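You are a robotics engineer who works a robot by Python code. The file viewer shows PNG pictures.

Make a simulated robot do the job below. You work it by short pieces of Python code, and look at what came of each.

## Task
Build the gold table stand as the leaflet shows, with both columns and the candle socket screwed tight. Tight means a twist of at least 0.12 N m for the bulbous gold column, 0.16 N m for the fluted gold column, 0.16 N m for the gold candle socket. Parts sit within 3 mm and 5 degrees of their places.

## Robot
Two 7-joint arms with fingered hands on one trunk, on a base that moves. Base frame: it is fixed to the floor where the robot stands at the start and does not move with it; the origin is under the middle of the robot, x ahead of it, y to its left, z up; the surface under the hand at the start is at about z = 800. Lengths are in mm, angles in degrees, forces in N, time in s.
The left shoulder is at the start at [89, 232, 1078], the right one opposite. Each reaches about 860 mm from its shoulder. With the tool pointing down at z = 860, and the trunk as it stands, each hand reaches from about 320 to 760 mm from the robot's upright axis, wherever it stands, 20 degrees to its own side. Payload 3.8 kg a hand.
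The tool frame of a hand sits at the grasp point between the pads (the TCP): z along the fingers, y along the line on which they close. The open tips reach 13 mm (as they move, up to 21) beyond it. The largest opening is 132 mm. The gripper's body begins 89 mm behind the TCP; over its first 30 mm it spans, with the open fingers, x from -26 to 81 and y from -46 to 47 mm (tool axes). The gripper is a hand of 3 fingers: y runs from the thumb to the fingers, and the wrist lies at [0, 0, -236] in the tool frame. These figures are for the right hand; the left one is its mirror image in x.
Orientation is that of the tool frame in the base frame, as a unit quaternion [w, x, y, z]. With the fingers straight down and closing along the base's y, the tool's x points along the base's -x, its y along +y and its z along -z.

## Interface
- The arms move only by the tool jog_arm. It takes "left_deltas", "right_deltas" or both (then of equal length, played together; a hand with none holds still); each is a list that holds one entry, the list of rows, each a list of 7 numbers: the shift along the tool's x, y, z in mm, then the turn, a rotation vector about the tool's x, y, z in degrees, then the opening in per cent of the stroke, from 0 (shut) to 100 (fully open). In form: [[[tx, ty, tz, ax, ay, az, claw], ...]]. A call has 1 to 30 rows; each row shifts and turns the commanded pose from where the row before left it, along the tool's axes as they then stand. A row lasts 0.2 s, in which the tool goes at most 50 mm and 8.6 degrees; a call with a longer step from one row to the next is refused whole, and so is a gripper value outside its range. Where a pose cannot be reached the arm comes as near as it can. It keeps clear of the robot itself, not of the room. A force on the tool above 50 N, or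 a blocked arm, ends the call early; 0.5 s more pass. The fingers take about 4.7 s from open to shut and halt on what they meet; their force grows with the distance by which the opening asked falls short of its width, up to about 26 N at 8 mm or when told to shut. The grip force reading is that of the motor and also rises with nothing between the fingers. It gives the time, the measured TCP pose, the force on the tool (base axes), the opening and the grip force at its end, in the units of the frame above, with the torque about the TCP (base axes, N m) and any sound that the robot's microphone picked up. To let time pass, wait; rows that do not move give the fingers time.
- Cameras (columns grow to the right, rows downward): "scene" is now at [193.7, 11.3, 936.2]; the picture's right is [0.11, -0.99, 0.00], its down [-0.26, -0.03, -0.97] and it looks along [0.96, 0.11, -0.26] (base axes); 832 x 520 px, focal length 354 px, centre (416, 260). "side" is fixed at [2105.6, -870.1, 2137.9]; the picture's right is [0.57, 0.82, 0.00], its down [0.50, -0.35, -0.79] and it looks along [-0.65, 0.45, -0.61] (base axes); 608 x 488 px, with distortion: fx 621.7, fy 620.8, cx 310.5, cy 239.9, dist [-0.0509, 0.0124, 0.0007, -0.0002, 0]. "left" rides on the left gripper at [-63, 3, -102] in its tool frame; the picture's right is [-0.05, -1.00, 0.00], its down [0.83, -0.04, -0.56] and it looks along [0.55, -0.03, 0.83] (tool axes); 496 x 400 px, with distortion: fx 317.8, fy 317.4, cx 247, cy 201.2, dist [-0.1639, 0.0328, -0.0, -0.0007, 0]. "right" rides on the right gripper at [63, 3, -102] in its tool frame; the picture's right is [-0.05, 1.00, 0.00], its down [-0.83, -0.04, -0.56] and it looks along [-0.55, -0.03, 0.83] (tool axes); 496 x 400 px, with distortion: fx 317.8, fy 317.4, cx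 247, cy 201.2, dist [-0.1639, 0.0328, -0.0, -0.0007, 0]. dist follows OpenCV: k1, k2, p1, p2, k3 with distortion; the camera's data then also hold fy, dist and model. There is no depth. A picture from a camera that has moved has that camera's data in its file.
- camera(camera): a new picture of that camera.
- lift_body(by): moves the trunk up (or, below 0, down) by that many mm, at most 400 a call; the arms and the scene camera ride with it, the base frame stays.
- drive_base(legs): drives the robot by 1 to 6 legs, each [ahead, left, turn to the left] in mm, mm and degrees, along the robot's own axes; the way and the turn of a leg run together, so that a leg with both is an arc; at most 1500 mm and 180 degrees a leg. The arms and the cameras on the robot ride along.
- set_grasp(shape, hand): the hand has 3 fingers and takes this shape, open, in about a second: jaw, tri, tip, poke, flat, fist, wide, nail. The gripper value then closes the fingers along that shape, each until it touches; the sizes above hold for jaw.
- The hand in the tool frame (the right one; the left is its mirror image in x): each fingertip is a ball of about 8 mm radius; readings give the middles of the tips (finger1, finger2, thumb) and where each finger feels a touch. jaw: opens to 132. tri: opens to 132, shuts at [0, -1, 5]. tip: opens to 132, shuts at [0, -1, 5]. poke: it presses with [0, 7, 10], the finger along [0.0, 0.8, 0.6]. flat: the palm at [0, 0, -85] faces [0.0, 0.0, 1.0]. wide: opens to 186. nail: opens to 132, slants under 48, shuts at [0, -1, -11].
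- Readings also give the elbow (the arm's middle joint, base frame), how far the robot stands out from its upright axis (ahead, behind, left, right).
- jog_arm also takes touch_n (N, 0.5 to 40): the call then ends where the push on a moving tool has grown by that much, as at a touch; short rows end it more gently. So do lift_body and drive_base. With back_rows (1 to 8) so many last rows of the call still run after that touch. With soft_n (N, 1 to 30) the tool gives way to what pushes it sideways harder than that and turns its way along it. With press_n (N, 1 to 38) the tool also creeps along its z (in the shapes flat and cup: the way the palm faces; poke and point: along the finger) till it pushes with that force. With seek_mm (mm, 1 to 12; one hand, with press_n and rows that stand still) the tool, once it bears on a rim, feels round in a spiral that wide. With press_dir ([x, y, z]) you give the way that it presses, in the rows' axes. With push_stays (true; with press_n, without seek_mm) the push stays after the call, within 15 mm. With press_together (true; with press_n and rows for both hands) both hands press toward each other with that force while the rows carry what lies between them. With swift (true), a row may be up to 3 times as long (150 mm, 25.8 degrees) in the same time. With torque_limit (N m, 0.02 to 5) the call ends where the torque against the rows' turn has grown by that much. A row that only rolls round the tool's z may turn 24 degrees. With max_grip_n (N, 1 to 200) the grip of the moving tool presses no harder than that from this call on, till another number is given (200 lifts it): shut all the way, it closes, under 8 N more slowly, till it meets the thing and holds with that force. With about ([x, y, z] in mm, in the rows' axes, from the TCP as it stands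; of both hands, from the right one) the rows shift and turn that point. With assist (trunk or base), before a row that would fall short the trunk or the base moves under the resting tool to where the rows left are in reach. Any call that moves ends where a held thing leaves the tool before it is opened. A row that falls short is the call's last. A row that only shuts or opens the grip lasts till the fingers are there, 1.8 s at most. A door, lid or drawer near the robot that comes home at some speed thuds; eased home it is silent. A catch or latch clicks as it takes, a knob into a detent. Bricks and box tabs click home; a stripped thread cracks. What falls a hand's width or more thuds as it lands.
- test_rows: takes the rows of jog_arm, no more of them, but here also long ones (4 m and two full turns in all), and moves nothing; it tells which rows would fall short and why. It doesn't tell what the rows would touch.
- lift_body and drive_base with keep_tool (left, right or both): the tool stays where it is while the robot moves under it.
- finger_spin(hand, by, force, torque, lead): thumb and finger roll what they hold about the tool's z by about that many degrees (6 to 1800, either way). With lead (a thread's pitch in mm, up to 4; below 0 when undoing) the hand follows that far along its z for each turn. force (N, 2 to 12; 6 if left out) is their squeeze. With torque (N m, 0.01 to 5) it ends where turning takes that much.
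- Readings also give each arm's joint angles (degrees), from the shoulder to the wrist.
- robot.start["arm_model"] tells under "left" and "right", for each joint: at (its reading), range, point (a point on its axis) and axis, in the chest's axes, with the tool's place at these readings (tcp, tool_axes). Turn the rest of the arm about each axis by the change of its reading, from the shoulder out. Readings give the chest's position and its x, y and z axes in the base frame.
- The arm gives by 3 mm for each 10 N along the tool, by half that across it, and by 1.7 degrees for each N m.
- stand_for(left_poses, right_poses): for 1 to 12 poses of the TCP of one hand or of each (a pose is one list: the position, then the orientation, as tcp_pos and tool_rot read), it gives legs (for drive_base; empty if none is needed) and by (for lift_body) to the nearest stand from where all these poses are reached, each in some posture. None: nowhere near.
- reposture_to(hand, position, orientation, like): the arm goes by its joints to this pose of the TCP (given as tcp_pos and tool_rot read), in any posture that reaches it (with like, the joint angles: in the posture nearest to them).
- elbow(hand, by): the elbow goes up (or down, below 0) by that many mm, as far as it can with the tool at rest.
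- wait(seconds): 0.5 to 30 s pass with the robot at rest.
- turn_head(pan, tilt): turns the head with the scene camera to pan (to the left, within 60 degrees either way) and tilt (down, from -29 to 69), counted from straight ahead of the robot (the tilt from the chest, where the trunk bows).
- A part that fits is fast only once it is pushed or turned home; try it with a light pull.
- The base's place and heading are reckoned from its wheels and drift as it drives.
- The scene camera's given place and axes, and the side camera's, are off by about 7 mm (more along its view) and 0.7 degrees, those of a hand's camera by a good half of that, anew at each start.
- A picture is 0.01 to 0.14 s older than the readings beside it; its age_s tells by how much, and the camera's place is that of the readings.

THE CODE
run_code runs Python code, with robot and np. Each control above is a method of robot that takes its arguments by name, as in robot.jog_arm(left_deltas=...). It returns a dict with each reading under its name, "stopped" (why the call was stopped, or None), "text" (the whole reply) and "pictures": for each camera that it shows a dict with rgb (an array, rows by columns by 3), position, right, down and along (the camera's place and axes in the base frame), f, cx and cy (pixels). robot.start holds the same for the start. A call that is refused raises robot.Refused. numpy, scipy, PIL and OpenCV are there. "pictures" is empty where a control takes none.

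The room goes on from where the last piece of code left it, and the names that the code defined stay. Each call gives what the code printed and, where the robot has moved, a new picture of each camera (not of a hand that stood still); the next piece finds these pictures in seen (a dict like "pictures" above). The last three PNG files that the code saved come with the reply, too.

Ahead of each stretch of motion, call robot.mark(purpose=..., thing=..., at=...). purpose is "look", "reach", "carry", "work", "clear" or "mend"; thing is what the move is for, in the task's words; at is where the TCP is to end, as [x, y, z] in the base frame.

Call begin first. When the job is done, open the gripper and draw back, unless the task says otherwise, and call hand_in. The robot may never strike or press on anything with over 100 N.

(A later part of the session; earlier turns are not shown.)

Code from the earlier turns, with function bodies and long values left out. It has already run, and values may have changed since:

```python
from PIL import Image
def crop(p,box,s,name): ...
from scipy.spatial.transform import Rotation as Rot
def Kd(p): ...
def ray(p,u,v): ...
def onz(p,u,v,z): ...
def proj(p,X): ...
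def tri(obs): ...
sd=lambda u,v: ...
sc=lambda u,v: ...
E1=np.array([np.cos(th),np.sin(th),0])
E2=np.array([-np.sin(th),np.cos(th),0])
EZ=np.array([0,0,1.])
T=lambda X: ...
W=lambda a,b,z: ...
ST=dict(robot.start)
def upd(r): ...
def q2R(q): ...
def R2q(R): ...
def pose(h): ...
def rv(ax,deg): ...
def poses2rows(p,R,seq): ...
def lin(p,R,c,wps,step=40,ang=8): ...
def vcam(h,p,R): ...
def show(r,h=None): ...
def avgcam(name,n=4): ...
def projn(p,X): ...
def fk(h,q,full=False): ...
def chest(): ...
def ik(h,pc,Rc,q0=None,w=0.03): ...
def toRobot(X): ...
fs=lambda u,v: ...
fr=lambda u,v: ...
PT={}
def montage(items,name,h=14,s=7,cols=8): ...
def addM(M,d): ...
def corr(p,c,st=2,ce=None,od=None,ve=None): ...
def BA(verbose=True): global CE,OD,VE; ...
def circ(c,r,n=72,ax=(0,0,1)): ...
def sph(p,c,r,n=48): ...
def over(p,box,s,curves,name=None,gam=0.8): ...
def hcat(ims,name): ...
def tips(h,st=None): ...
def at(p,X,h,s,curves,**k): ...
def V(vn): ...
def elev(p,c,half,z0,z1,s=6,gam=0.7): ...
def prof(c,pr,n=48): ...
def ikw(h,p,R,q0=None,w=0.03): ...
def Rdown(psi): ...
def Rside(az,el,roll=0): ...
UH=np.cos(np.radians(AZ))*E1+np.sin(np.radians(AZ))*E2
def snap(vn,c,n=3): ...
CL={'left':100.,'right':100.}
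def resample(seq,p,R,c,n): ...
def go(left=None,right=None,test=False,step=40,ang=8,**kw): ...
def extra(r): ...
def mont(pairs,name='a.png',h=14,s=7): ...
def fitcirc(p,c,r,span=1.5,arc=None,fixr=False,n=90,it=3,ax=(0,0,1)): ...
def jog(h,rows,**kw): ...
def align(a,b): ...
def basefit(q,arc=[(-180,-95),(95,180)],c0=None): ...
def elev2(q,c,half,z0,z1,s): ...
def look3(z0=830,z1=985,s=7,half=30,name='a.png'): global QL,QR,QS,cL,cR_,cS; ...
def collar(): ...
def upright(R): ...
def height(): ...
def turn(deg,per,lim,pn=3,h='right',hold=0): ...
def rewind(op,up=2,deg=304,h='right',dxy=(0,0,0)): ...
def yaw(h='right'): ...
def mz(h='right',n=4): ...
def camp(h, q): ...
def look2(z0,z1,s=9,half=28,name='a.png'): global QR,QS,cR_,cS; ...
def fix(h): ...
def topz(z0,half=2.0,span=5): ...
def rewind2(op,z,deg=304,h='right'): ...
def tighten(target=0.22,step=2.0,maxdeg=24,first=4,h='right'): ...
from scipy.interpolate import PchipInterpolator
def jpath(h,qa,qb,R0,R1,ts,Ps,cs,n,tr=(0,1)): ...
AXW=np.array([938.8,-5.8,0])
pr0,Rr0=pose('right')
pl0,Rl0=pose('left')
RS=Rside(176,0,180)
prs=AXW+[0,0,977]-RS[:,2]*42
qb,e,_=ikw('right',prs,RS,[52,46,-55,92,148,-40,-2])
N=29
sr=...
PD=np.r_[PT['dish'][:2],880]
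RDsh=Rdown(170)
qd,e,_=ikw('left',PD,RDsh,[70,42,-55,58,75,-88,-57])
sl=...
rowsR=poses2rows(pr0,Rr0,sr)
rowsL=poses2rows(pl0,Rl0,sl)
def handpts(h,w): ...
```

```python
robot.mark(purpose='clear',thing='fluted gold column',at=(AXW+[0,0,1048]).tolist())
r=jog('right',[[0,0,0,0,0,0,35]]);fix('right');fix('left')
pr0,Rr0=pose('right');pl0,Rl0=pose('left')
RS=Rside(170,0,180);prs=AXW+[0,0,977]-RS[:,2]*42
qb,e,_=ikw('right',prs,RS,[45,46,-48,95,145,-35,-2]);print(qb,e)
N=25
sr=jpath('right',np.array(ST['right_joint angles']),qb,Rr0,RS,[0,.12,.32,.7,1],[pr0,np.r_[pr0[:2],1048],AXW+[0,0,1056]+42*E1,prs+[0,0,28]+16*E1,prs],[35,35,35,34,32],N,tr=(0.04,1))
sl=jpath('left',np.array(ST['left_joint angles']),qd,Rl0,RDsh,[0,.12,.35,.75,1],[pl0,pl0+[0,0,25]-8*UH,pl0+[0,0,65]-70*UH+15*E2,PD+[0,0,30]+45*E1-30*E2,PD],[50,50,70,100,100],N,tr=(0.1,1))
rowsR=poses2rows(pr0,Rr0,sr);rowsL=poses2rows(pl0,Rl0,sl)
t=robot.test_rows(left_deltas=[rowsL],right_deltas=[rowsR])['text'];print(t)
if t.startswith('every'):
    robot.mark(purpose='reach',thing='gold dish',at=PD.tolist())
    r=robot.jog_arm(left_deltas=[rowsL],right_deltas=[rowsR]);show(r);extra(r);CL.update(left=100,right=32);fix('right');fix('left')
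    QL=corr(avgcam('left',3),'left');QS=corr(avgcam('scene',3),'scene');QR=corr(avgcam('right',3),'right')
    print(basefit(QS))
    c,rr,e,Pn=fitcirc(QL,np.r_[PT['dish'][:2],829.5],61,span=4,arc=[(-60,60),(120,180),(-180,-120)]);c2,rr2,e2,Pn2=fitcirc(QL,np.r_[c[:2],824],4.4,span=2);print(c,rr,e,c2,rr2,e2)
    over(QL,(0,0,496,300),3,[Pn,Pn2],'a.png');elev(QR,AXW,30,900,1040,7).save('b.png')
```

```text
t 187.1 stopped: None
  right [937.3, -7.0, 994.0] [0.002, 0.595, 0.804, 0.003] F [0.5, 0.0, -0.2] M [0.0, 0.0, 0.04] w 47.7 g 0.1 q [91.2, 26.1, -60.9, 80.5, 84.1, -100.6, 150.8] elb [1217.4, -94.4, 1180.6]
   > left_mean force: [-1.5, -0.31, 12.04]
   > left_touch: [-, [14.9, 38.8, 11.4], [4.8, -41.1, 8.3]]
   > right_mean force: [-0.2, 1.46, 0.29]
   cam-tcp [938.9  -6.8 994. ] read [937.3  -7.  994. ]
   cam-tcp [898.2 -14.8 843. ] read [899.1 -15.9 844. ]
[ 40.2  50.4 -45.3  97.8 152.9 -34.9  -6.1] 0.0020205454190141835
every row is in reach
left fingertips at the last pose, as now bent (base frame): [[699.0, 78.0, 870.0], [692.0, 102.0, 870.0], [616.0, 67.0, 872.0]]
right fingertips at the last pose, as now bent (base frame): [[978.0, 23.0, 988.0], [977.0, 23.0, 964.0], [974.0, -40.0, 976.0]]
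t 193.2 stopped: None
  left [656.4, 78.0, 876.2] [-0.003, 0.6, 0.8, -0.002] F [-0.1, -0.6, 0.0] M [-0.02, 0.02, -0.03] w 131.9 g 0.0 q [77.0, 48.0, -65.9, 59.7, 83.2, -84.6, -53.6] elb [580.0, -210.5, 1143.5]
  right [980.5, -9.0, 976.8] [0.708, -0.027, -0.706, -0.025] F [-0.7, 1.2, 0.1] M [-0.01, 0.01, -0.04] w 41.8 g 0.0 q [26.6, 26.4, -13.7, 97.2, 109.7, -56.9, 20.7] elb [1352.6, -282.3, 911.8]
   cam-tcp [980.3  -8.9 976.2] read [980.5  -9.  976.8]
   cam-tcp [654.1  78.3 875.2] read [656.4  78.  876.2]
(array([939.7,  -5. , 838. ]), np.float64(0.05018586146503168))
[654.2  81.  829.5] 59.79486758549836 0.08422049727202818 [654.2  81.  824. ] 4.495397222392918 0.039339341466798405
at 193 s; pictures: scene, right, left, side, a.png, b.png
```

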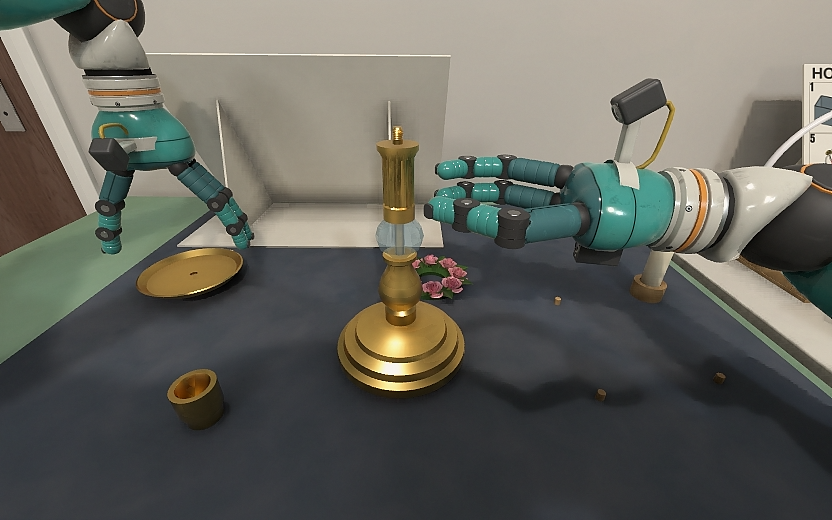

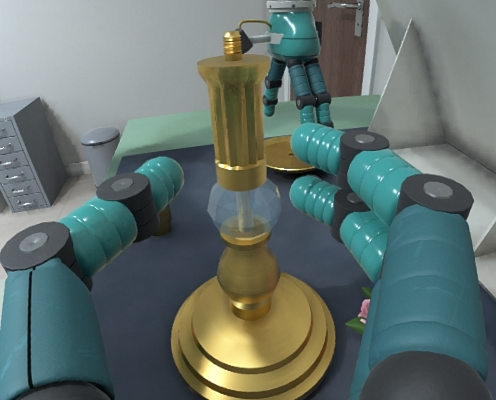

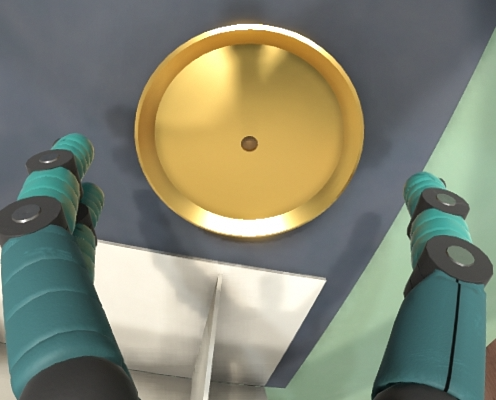

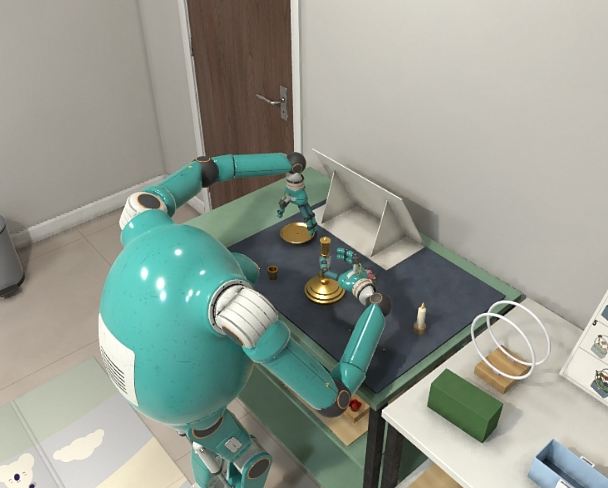

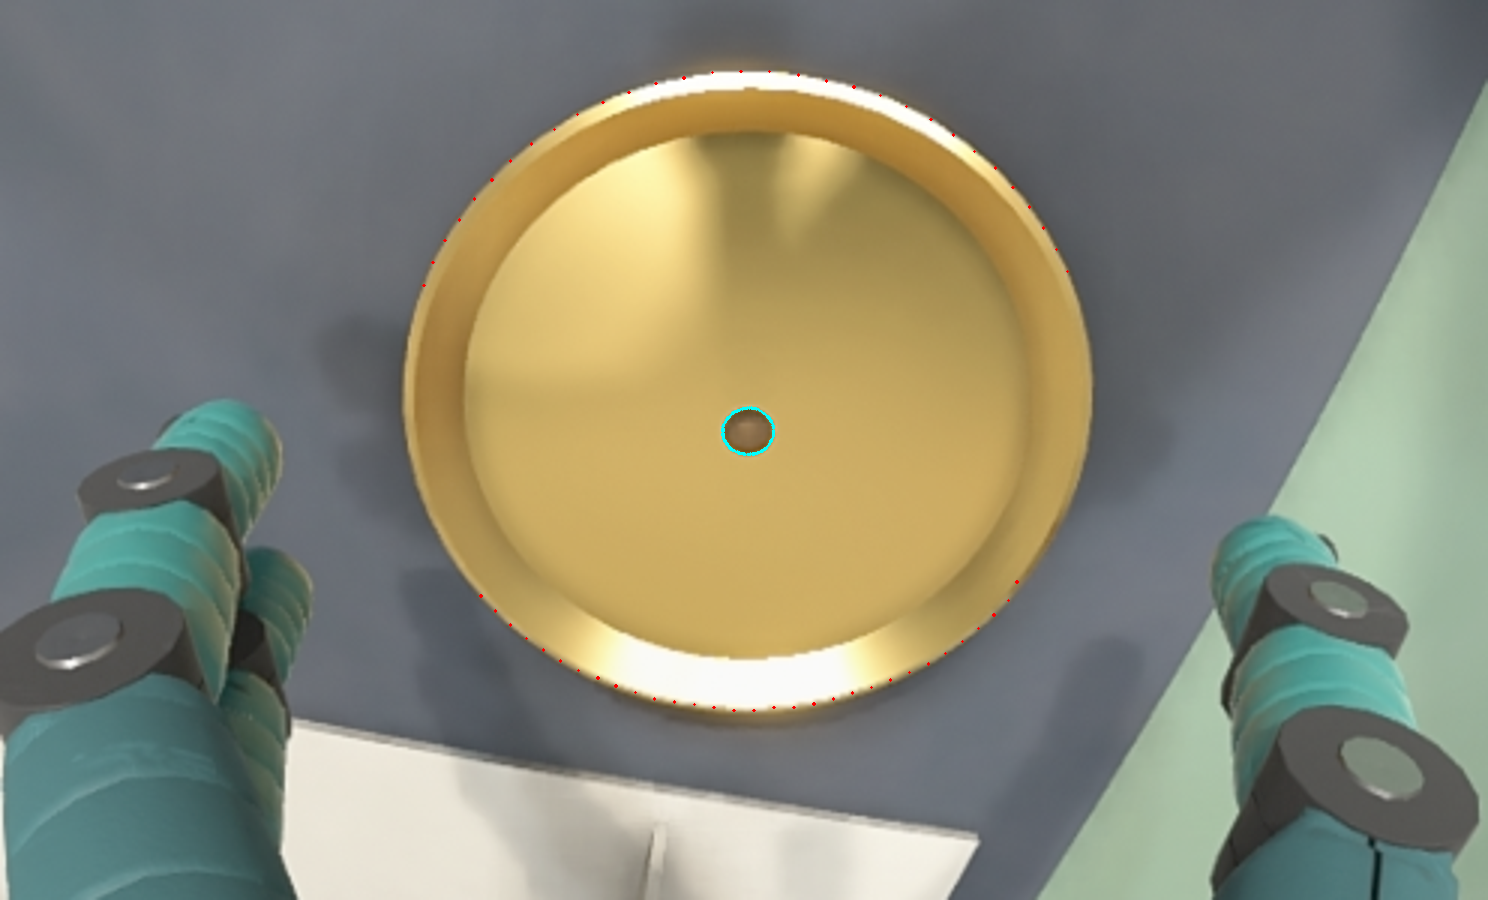

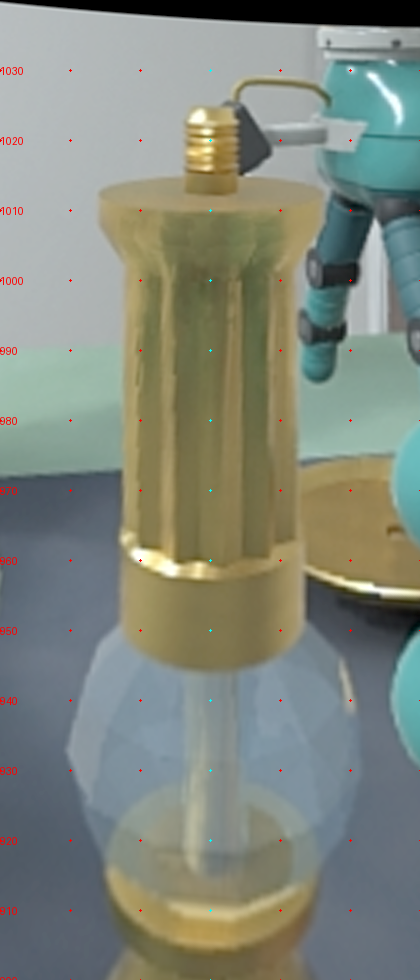

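```python
QR0=QR
p,R=pose('left');pg=np.array([654.2,81,831.5]);robot.mark(purpose='reach',thing='gold dish',at=pg.tolist())
Ru=upright(R)
rows=poses2rows(p,R,[(pg+[0,0,26],Ru,100),(pg+[0,0,14],Ru,100),(pg+[0,0,6],Ru,100),(pg,Ru,100)])
r=jog('left',rows);fix('left');p,R=pose('left')
QL=corr(avgcam('left',3),'left');c2,rr2,e2,Pn2=fitcirc(QL,[654.2,81,824],4.5,span=2);print(c2,R.T@(c2-p))
if np.linalg.norm((R.T@(c2-p))[:2])<2.5 and abs(p[2]-831.5)<2.5:
    r=jog('left',[[0]*7,[0]*7],max_grip_n=7);print(r['left_fingertips']);fix('left');p,R=pose('left')
    QL=corr(avgcam('left',3),'left');c2,rr2,e2,Pn2=fitcirc(QL,[654.2,81,824],4.5,span=2);print(c2,rr2,R.T@(c2-p));DH=R.T@(c2-p);DISH0=QL
QS=corr(avgcam('scene',3),'scene');over(QS,(110,200,290,320),7,[circ([654.2,81,829.5],59.8)],'a.png')
```

```text
t 194.4 stopped: None
  left [656.4, 79.9, 832.2] [-0.003, 0.6, 0.8, -0.002] F [0.3, -0.6, -0.3] M [-0.03, -0.02, -0.03] w 131.9 g 0.0 q [74.1, 44.4, -66.3, 54.6, 81.4, -80.6, -55.9] elb [595.3, -205.7, 1121.0]
   cam-tcp [653.9  81.8 831.7] read [656.4  79.9 832.2]
[653.7  81.7 824. ] [ 0.7 -0.7  7.9]
t 196.1 stopped: None
  left [656.5, 79.8, 832.5] [-0.003, 0.6, 0.8, -0.002] F [0.2, 0.5, -0.5] M [-0.01, 0.02, 0.0] w 112.4 g 7.3 q [74.1, 44.4, -66.3, 54.7, 81.3, -80.6, -55.8] elb [595.3, -205.7, 1121.0]
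   > left_mean force: [0.14, -0.09, 0.01]
   > left_touch: [[-12.4, 57.7, 0.2], [11.0, 57.0, -0.1], [0.8, -58.4, 1.9]]
   > right_mean force: [-0.12, 0.19, -0.07]
[[-12.6, 63.0, 5.8], [12.0, 62.0, 5.5], [0.7, -66.6, 5.0]]
   cam-tcp [654.   81.7 831.9] read [656.5  79.8 832.5]
[652.6  81.5 824. ] 4.517323200212191 [ 0.9 -1.8  8.1]
at 196 s; pictures: scene, left, side, a.png
```

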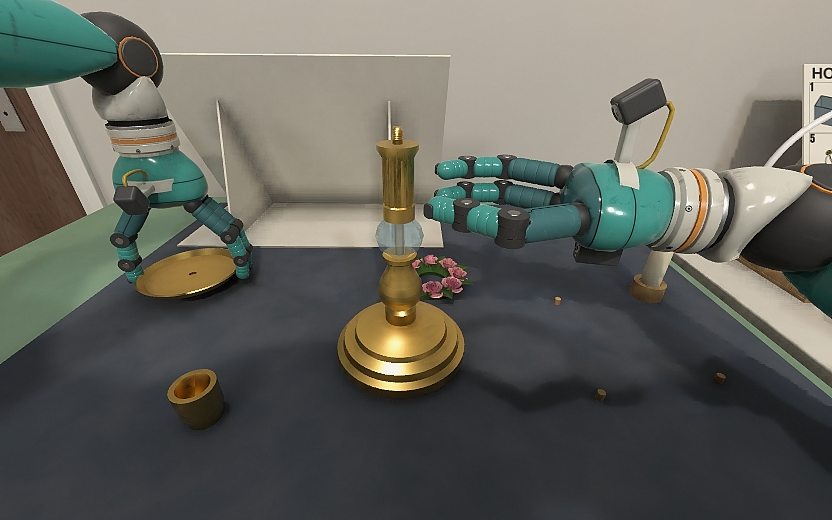

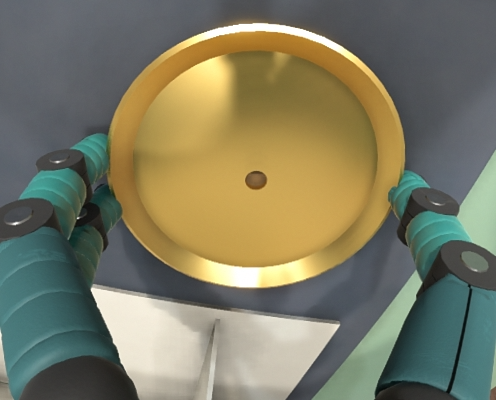

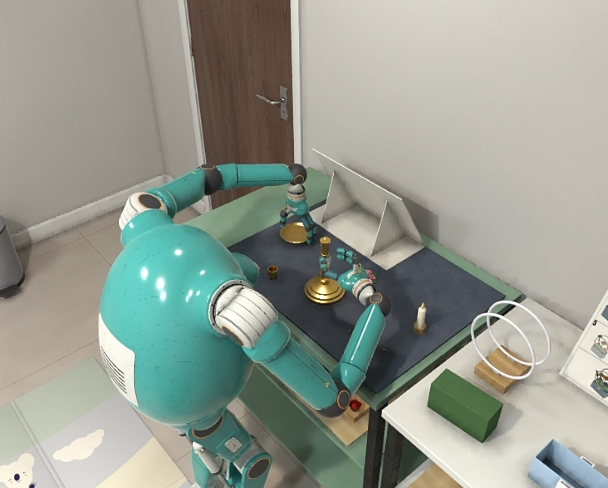

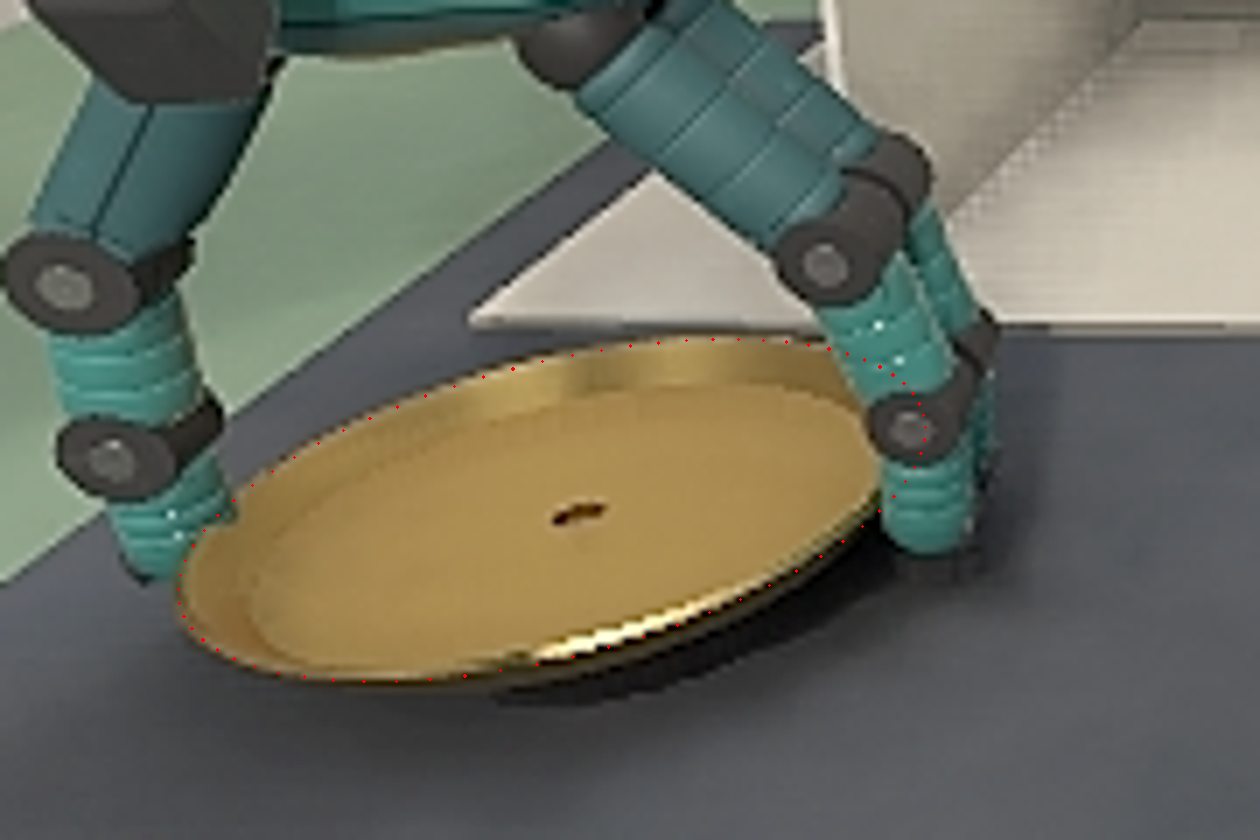

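```python
AXW=np.array([939.6,-5.5,0])
p,R=pose('left');Rg=Rdown(174);ph=AXW+[0,0,1053]-Rg@[DH[0],DH[1],0]
w=[(p+[0,0,16],R,0,8),(p+[0,0,70]+10*E1-12*E2,R,0,28),(ph-E1*150+E2*30+[0,0,-20],Rg,0,36),(ph-E1*85+E2*14+[0,0,6],Rg,0,36),(ph-E1*14+[0,0,4],Rg,0,26),(ph,Rg,0,15)]
go(left=w,test=True)
robot.mark(purpose='carry',thing='gold dish',at=(ph-[0,0,29]).tolist())
r=go(left=w);print(r['left_fingertips']);fix('left');p,R=pose('left')
QL=corr(avgcam('left',3),'left');QS=corr(avgcam('scene',3),'scene');QR=corr(avgcam('right',3),'right')
c2,rr2,e2,Pn2=fitcirc(QL,p+R@DH,4.5,span=2);print(c2,rr2,R.T@(c2-p));cS=basefit(QS)[0]
def vcat(ims,name):
    M=Image.new('RGB',(max(i.width for i in ims),sum(i.height for i in ims)));y=0
    for i in ims: M.paste(i,(0,y));y+=i.height
    M.save(name)
vcat([elev(QS,cS,80,1000,1065,9),elev(QR,AXW,80,1000,1050,9)],'a.png')
```

```text
17 every row is in reach
left fingertips at the last pose, as now bent (base frame): [[1005.0, -5.0, 1049.0], [999.0, 18.0, 1048.0], [877.0, -21.0, 1048.0]]
t 199.9 stopped: None
  left [941.8, -6.9, 1052.4] [0.001, 0.627, 0.779, 0.002] F [0.0, -0.5, -0.6] M [-0.03, -0.03, 0.03] w 111.6 g 7.6 q [98.4, 32.9, -62.9, 82.9, 93.6, -101.0, -13.0] elb [687.3, -160.6, 1232.1]
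   > left_touch: [[-11.4, 58.6, -0.9], [11.0, 56.1, -0.8], [0.4, -59.1, 2.2]]
[[-11.9, 62.9, 4.3], [12.0, 62.0, 5.5], [0.7, -66.6, 5.0]]
   cam-tcp [ 942.    -6.6 1054.3] read [ 941.8   -6.9 1052.4]
[ 940.5   -6.4 1045.6] 4.4867197726596135 [ 0.6 -1.4  8.1]
at 200 s; pictures: scene, right, left, side, a.png
```

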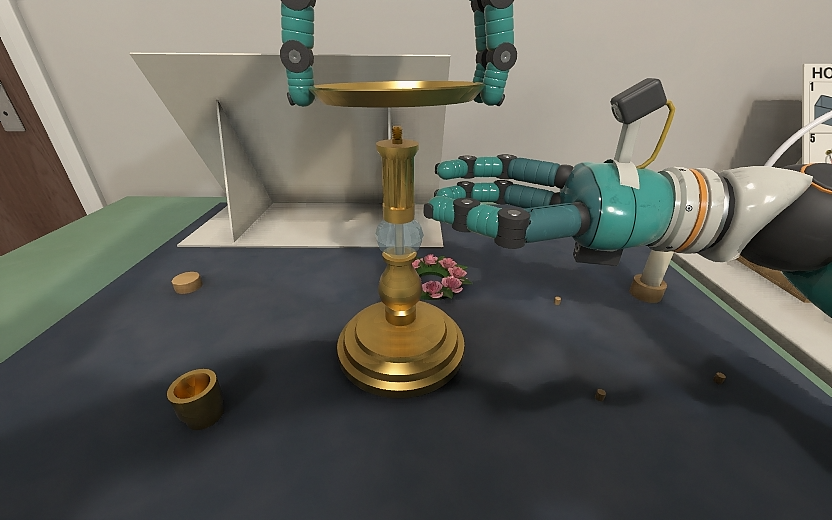

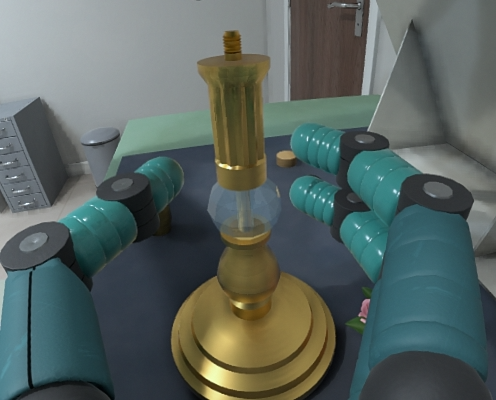

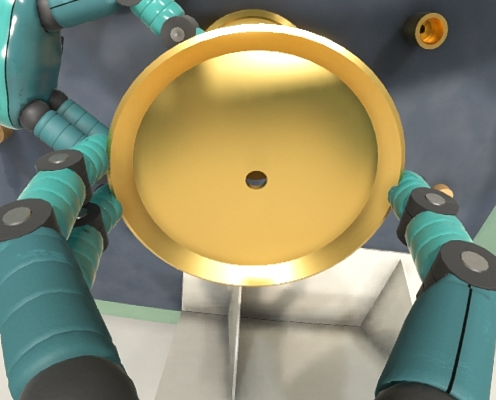

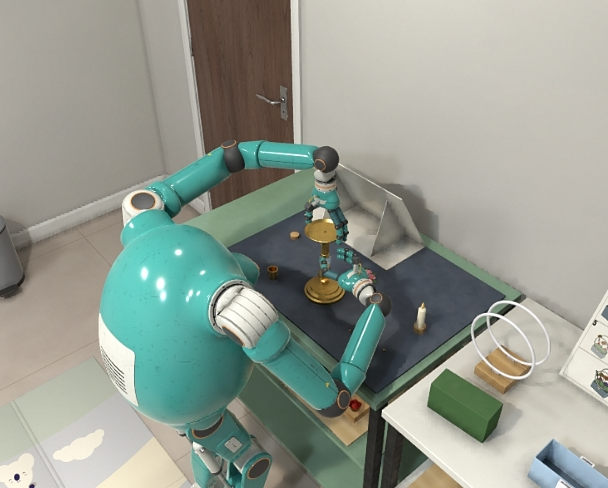

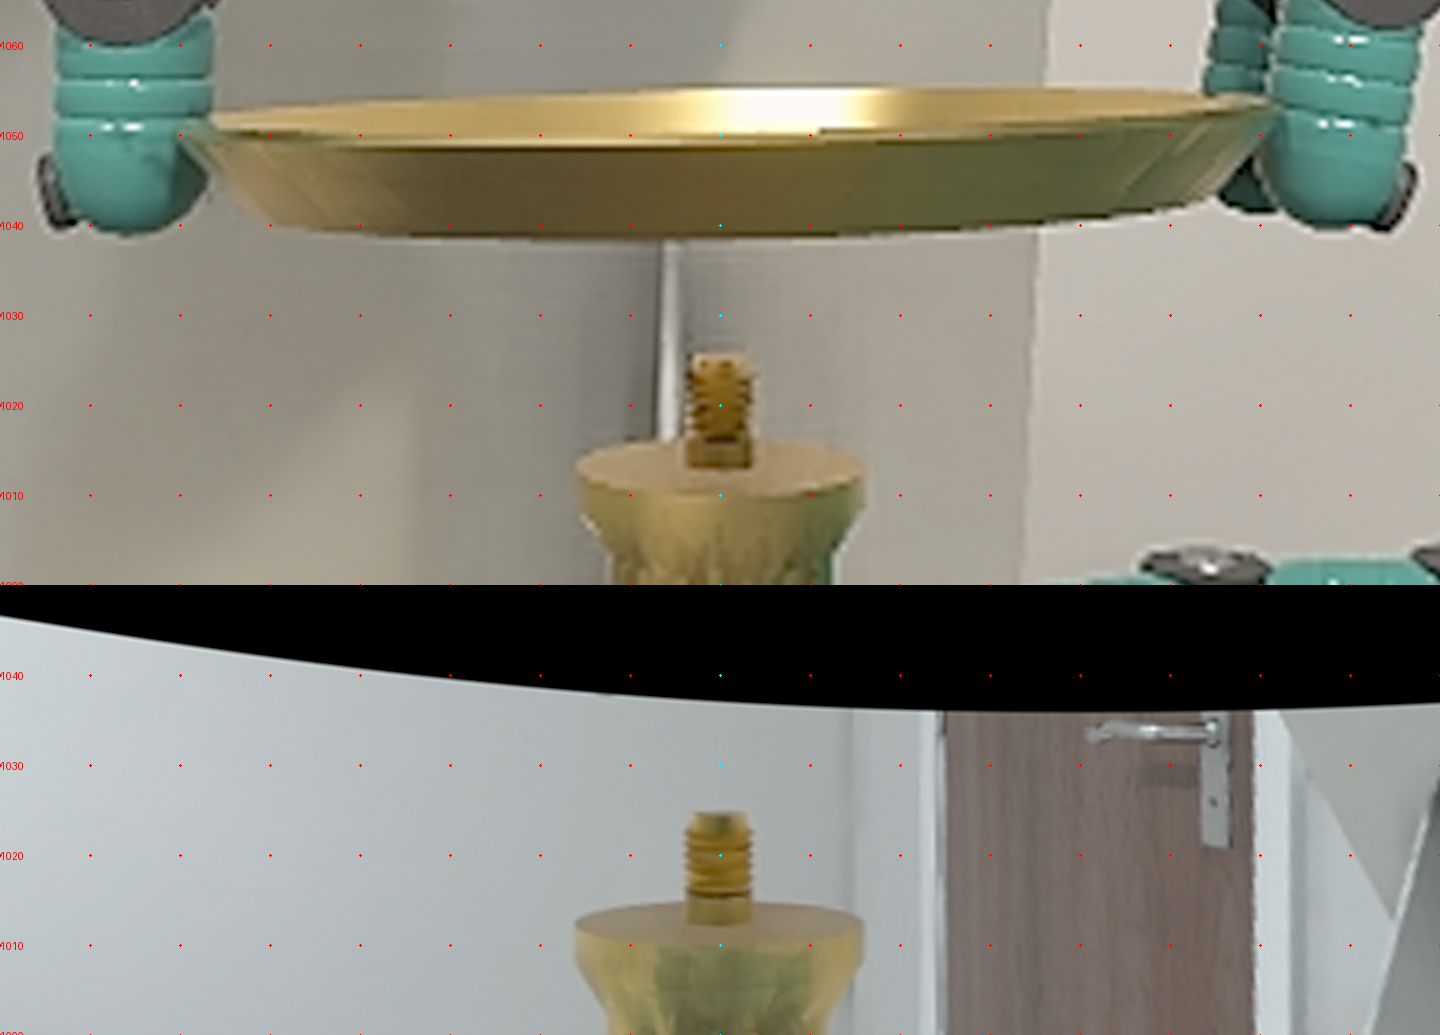

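```python
p,R=pose('left');hole=p+R@DH;Rc=rv(E2,1.4)
p2=hole-2.2*E1+0.8*E2-14.3*EZ+Rc@(p-hole)
r=go(left=[(p2,Rc@R,0,5)]);fix('left');p,R=pose('left')
def lookd():
    global QL,QS,QR,cS
    QL=corr(avgcam('left',3),'left');QS=corr(avgcam('scene',3),'scene');QR=corr(avgcam('right',3),'right');p,R=pose('left')
    c2,rr2,e2,Pn2=fitcirc(QL,p+R@DH,4.5,span=2);print(c2,rr2,R.T@(c2-p));cS=basefit(QS)[0]
    vcat([elev(QS,cS,80,995,1050,9),elev(QR,AXW,80,995,1045,9)],'a.png');at(QL,c2,25,14,[],name='b.png')
lookd()
```

```text
t 200.8 stopped: None
  left [937.8, -6.2, 1040.3] [-0.006, 0.628, 0.779, -0.005] F [0.1, 0.0, -1.1] M [0.01, 0.02, -0.04] w 111.6 g 6.8 q [97.4, 32.5, -64.0, 83.2, 92.3, -100.6, -13.0] elb [691.8, -161.2, 1222.4]
   > left_touch: [[-12.2, 58.1, -0.3], [10.7, 56.5, 0.2], [0.1, -59.0, 2.0]]
   cam-tcp [ 937.5   -6.7 1038.1] read [ 937.8   -6.2 1040.3]
[ 936.1   -7.2 1030.7] 4.46276357668443 [-0.3 -1.5  8.1]
at 201 s; pictures: scene, left, side, a.png, b.png
```

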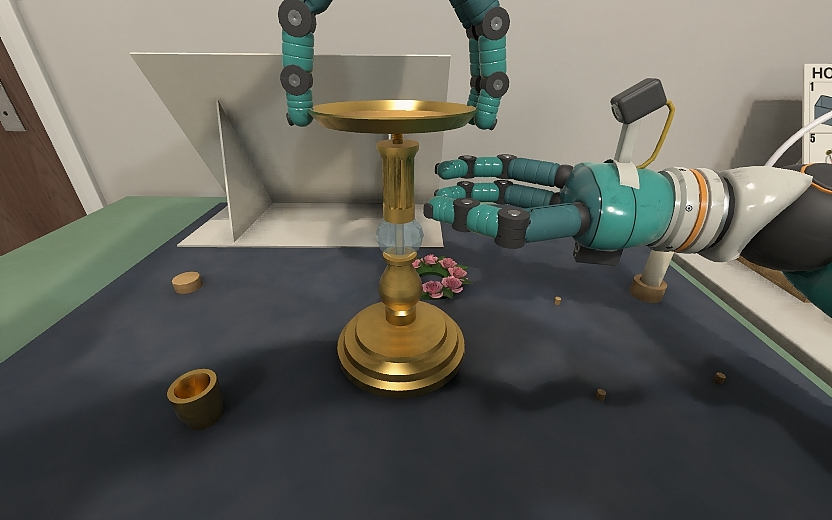

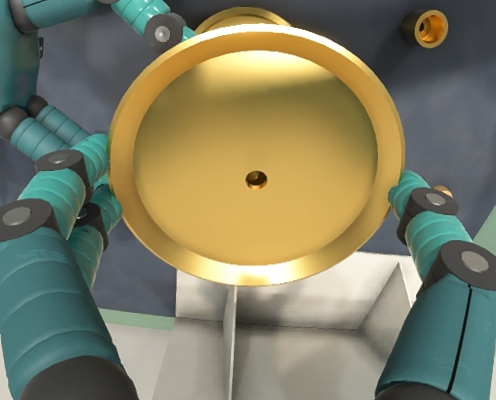

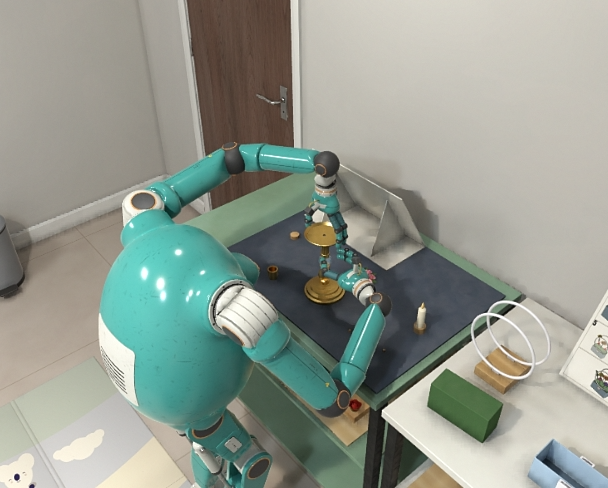

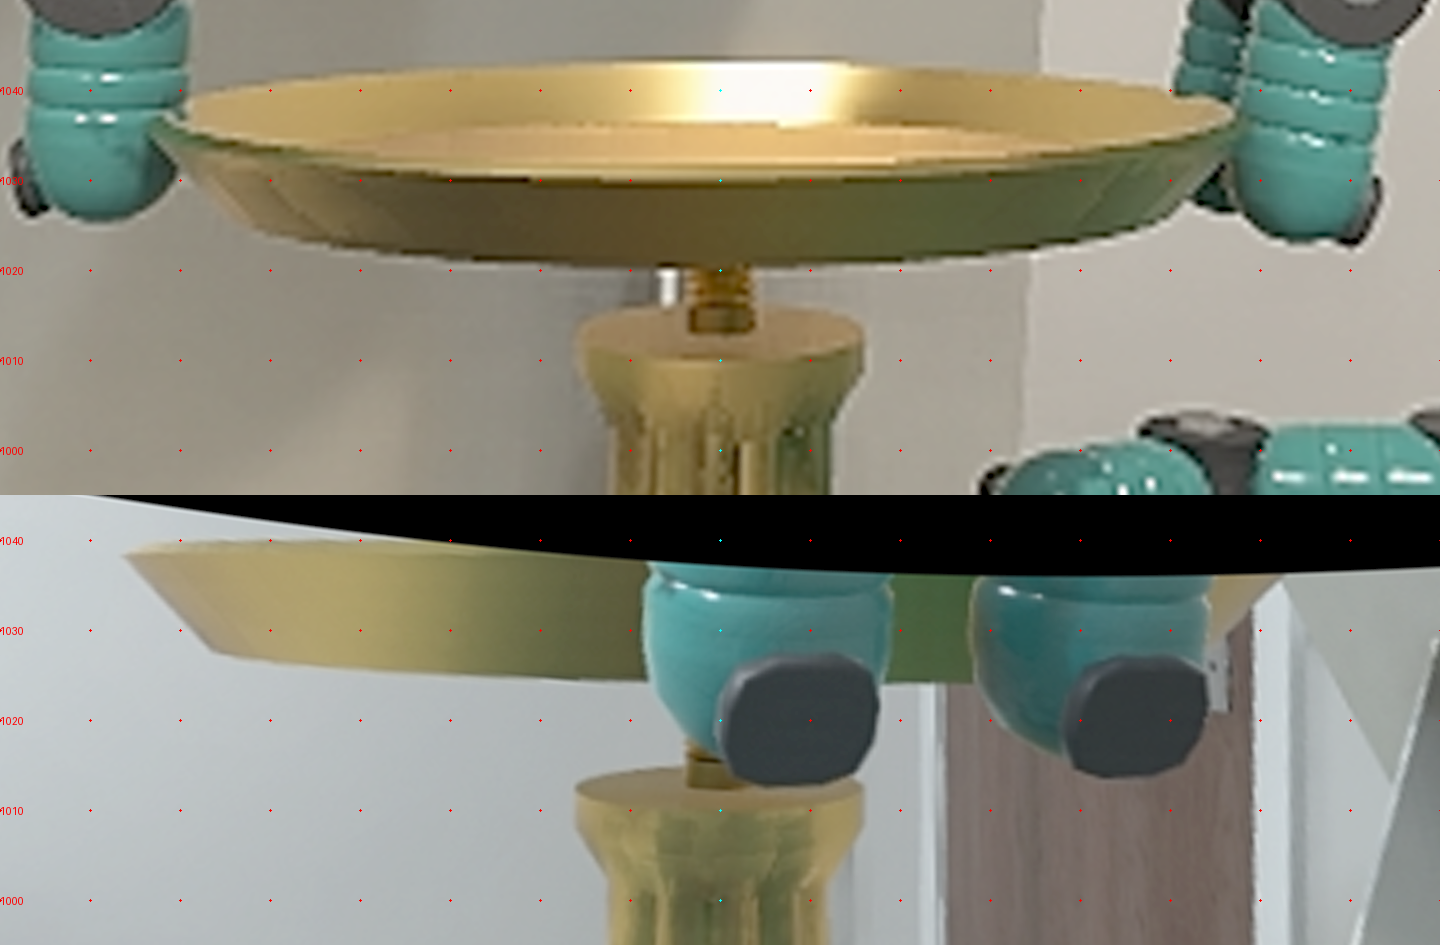

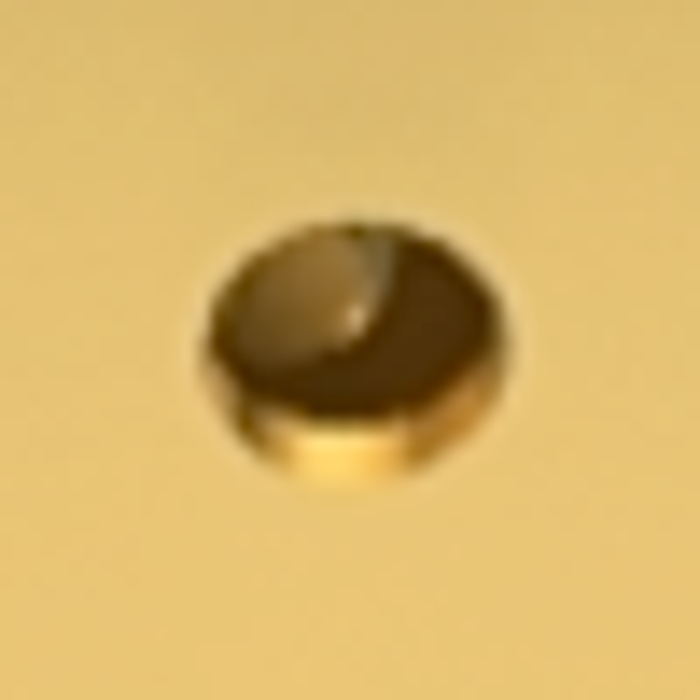

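```python
p,R=pose('left');d=R.T@(1.8*E1+0.7*E2-1.2*EZ)
r=jog('left',[[*d,0,0,0,0]]);fix('left');lookd()
```

```text
t 201.3 stopped: None
  left [941.6, -5.9, 1037.6] [-0.006, 0.628, 0.778, -0.005] F [-0.7, 0.4, -1.7] M [-0.02, -0.02, -0.02] w 111.5 g 7.5 q [97.4, 32.1, -64.1, 82.7, 92.1, -100.5, -13.2] elb [690.9, -159.1, 1222.6]
   > left_touch: [[-11.9, 58.3, 0.3], [11.6, 55.6, 0.1], [-0.7, -59.2, 1.9]]
   cam-tcp [ 939.4   -7.3 1038.3] read [ 941.6   -5.9 1037.6]
[ 937.9   -7.3 1030. ] 4.492705321628041 [ 0.  -2.1  8.1]
at 201 s; pictures: scene, side, a.png, b.png
```

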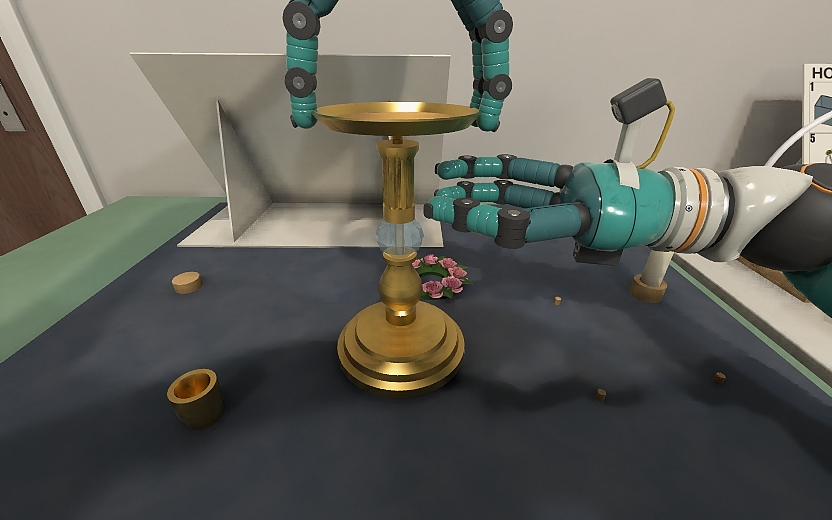

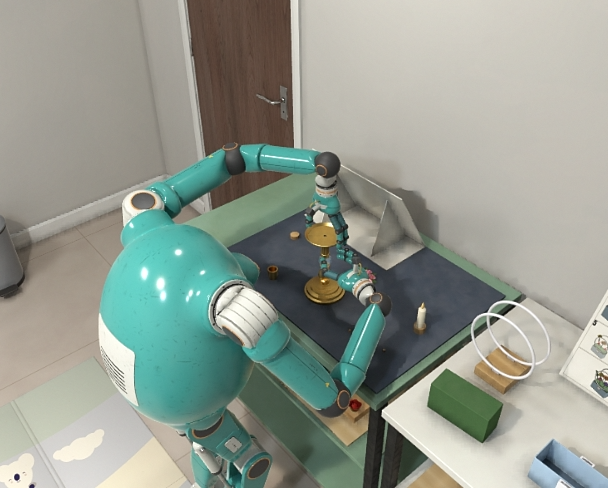

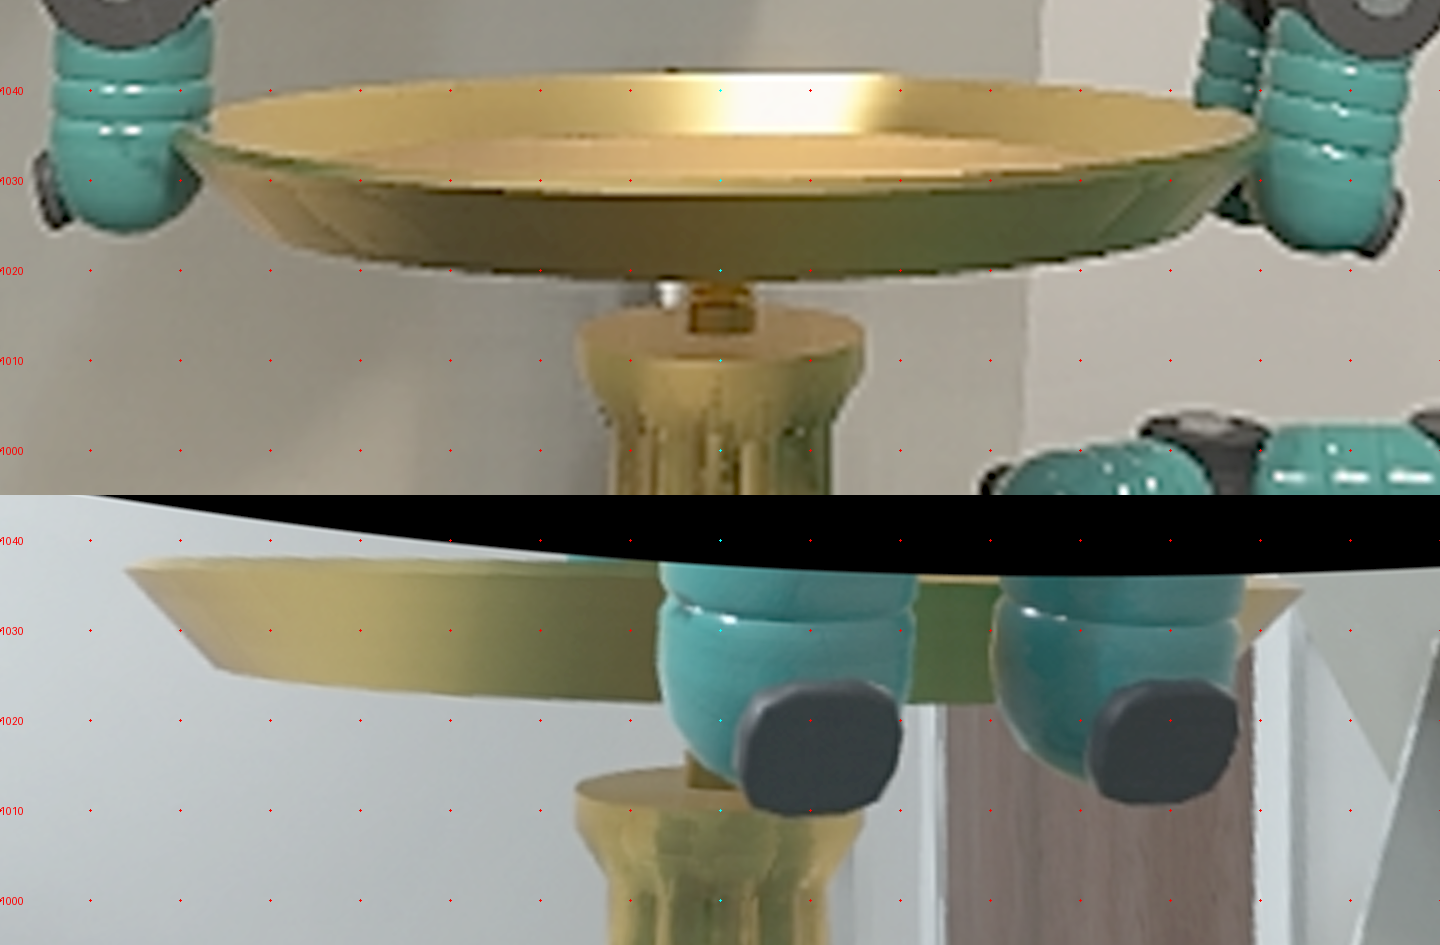

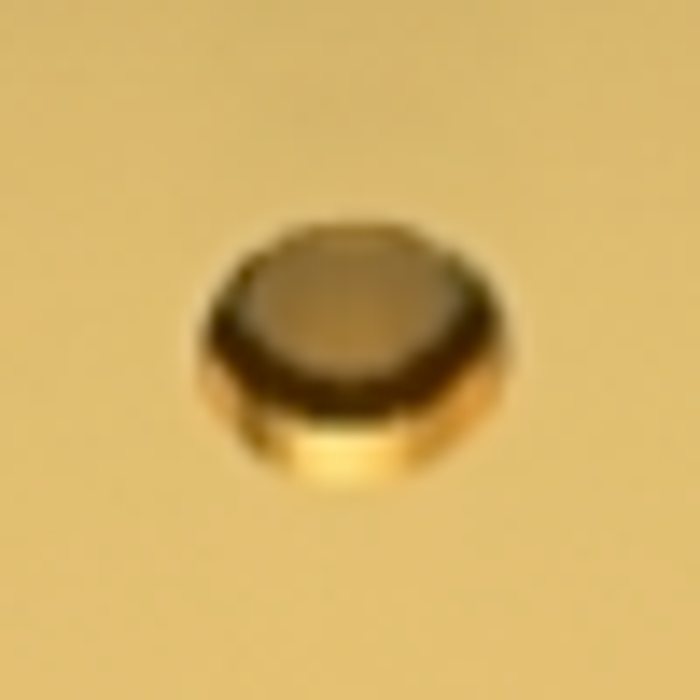

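```python
p,R=pose('left');d=R.T@(-1.3*EZ+0.03*E2)
r=jog('left',[[*d,0,0,0,0]]*10,touch_n=2.5);fix('left');lookd()
```

```text
t 203.7 stopped: None
  left [940.8, -5.4, 1024.3] [-0.006, 0.628, 0.778, -0.005] F [-0.2, 0.2, -0.4] M [0.01, -0.01, 0.02] w 111.1 g 6.9 q [96.3, 31.8, -64.7, 83.0, 91.2, -99.5, -13.1] elb [693.2, -156.1, 1216.4]
   > left_touch: [[-12.2, 57.8, 0.0], [11.9, 55.0, -0.4], [-0.5, -58.6, 1.5]]
   cam-tcp [ 940.4   -6.5 1025.5] read [ 940.8   -5.4 1024.3]
[ 939.5   -6.7 1017. ] 3.8053241120588144 [-0.3 -1.   8.1]
at 204 s; pictures: scene, left, side, a.png, b.png
```

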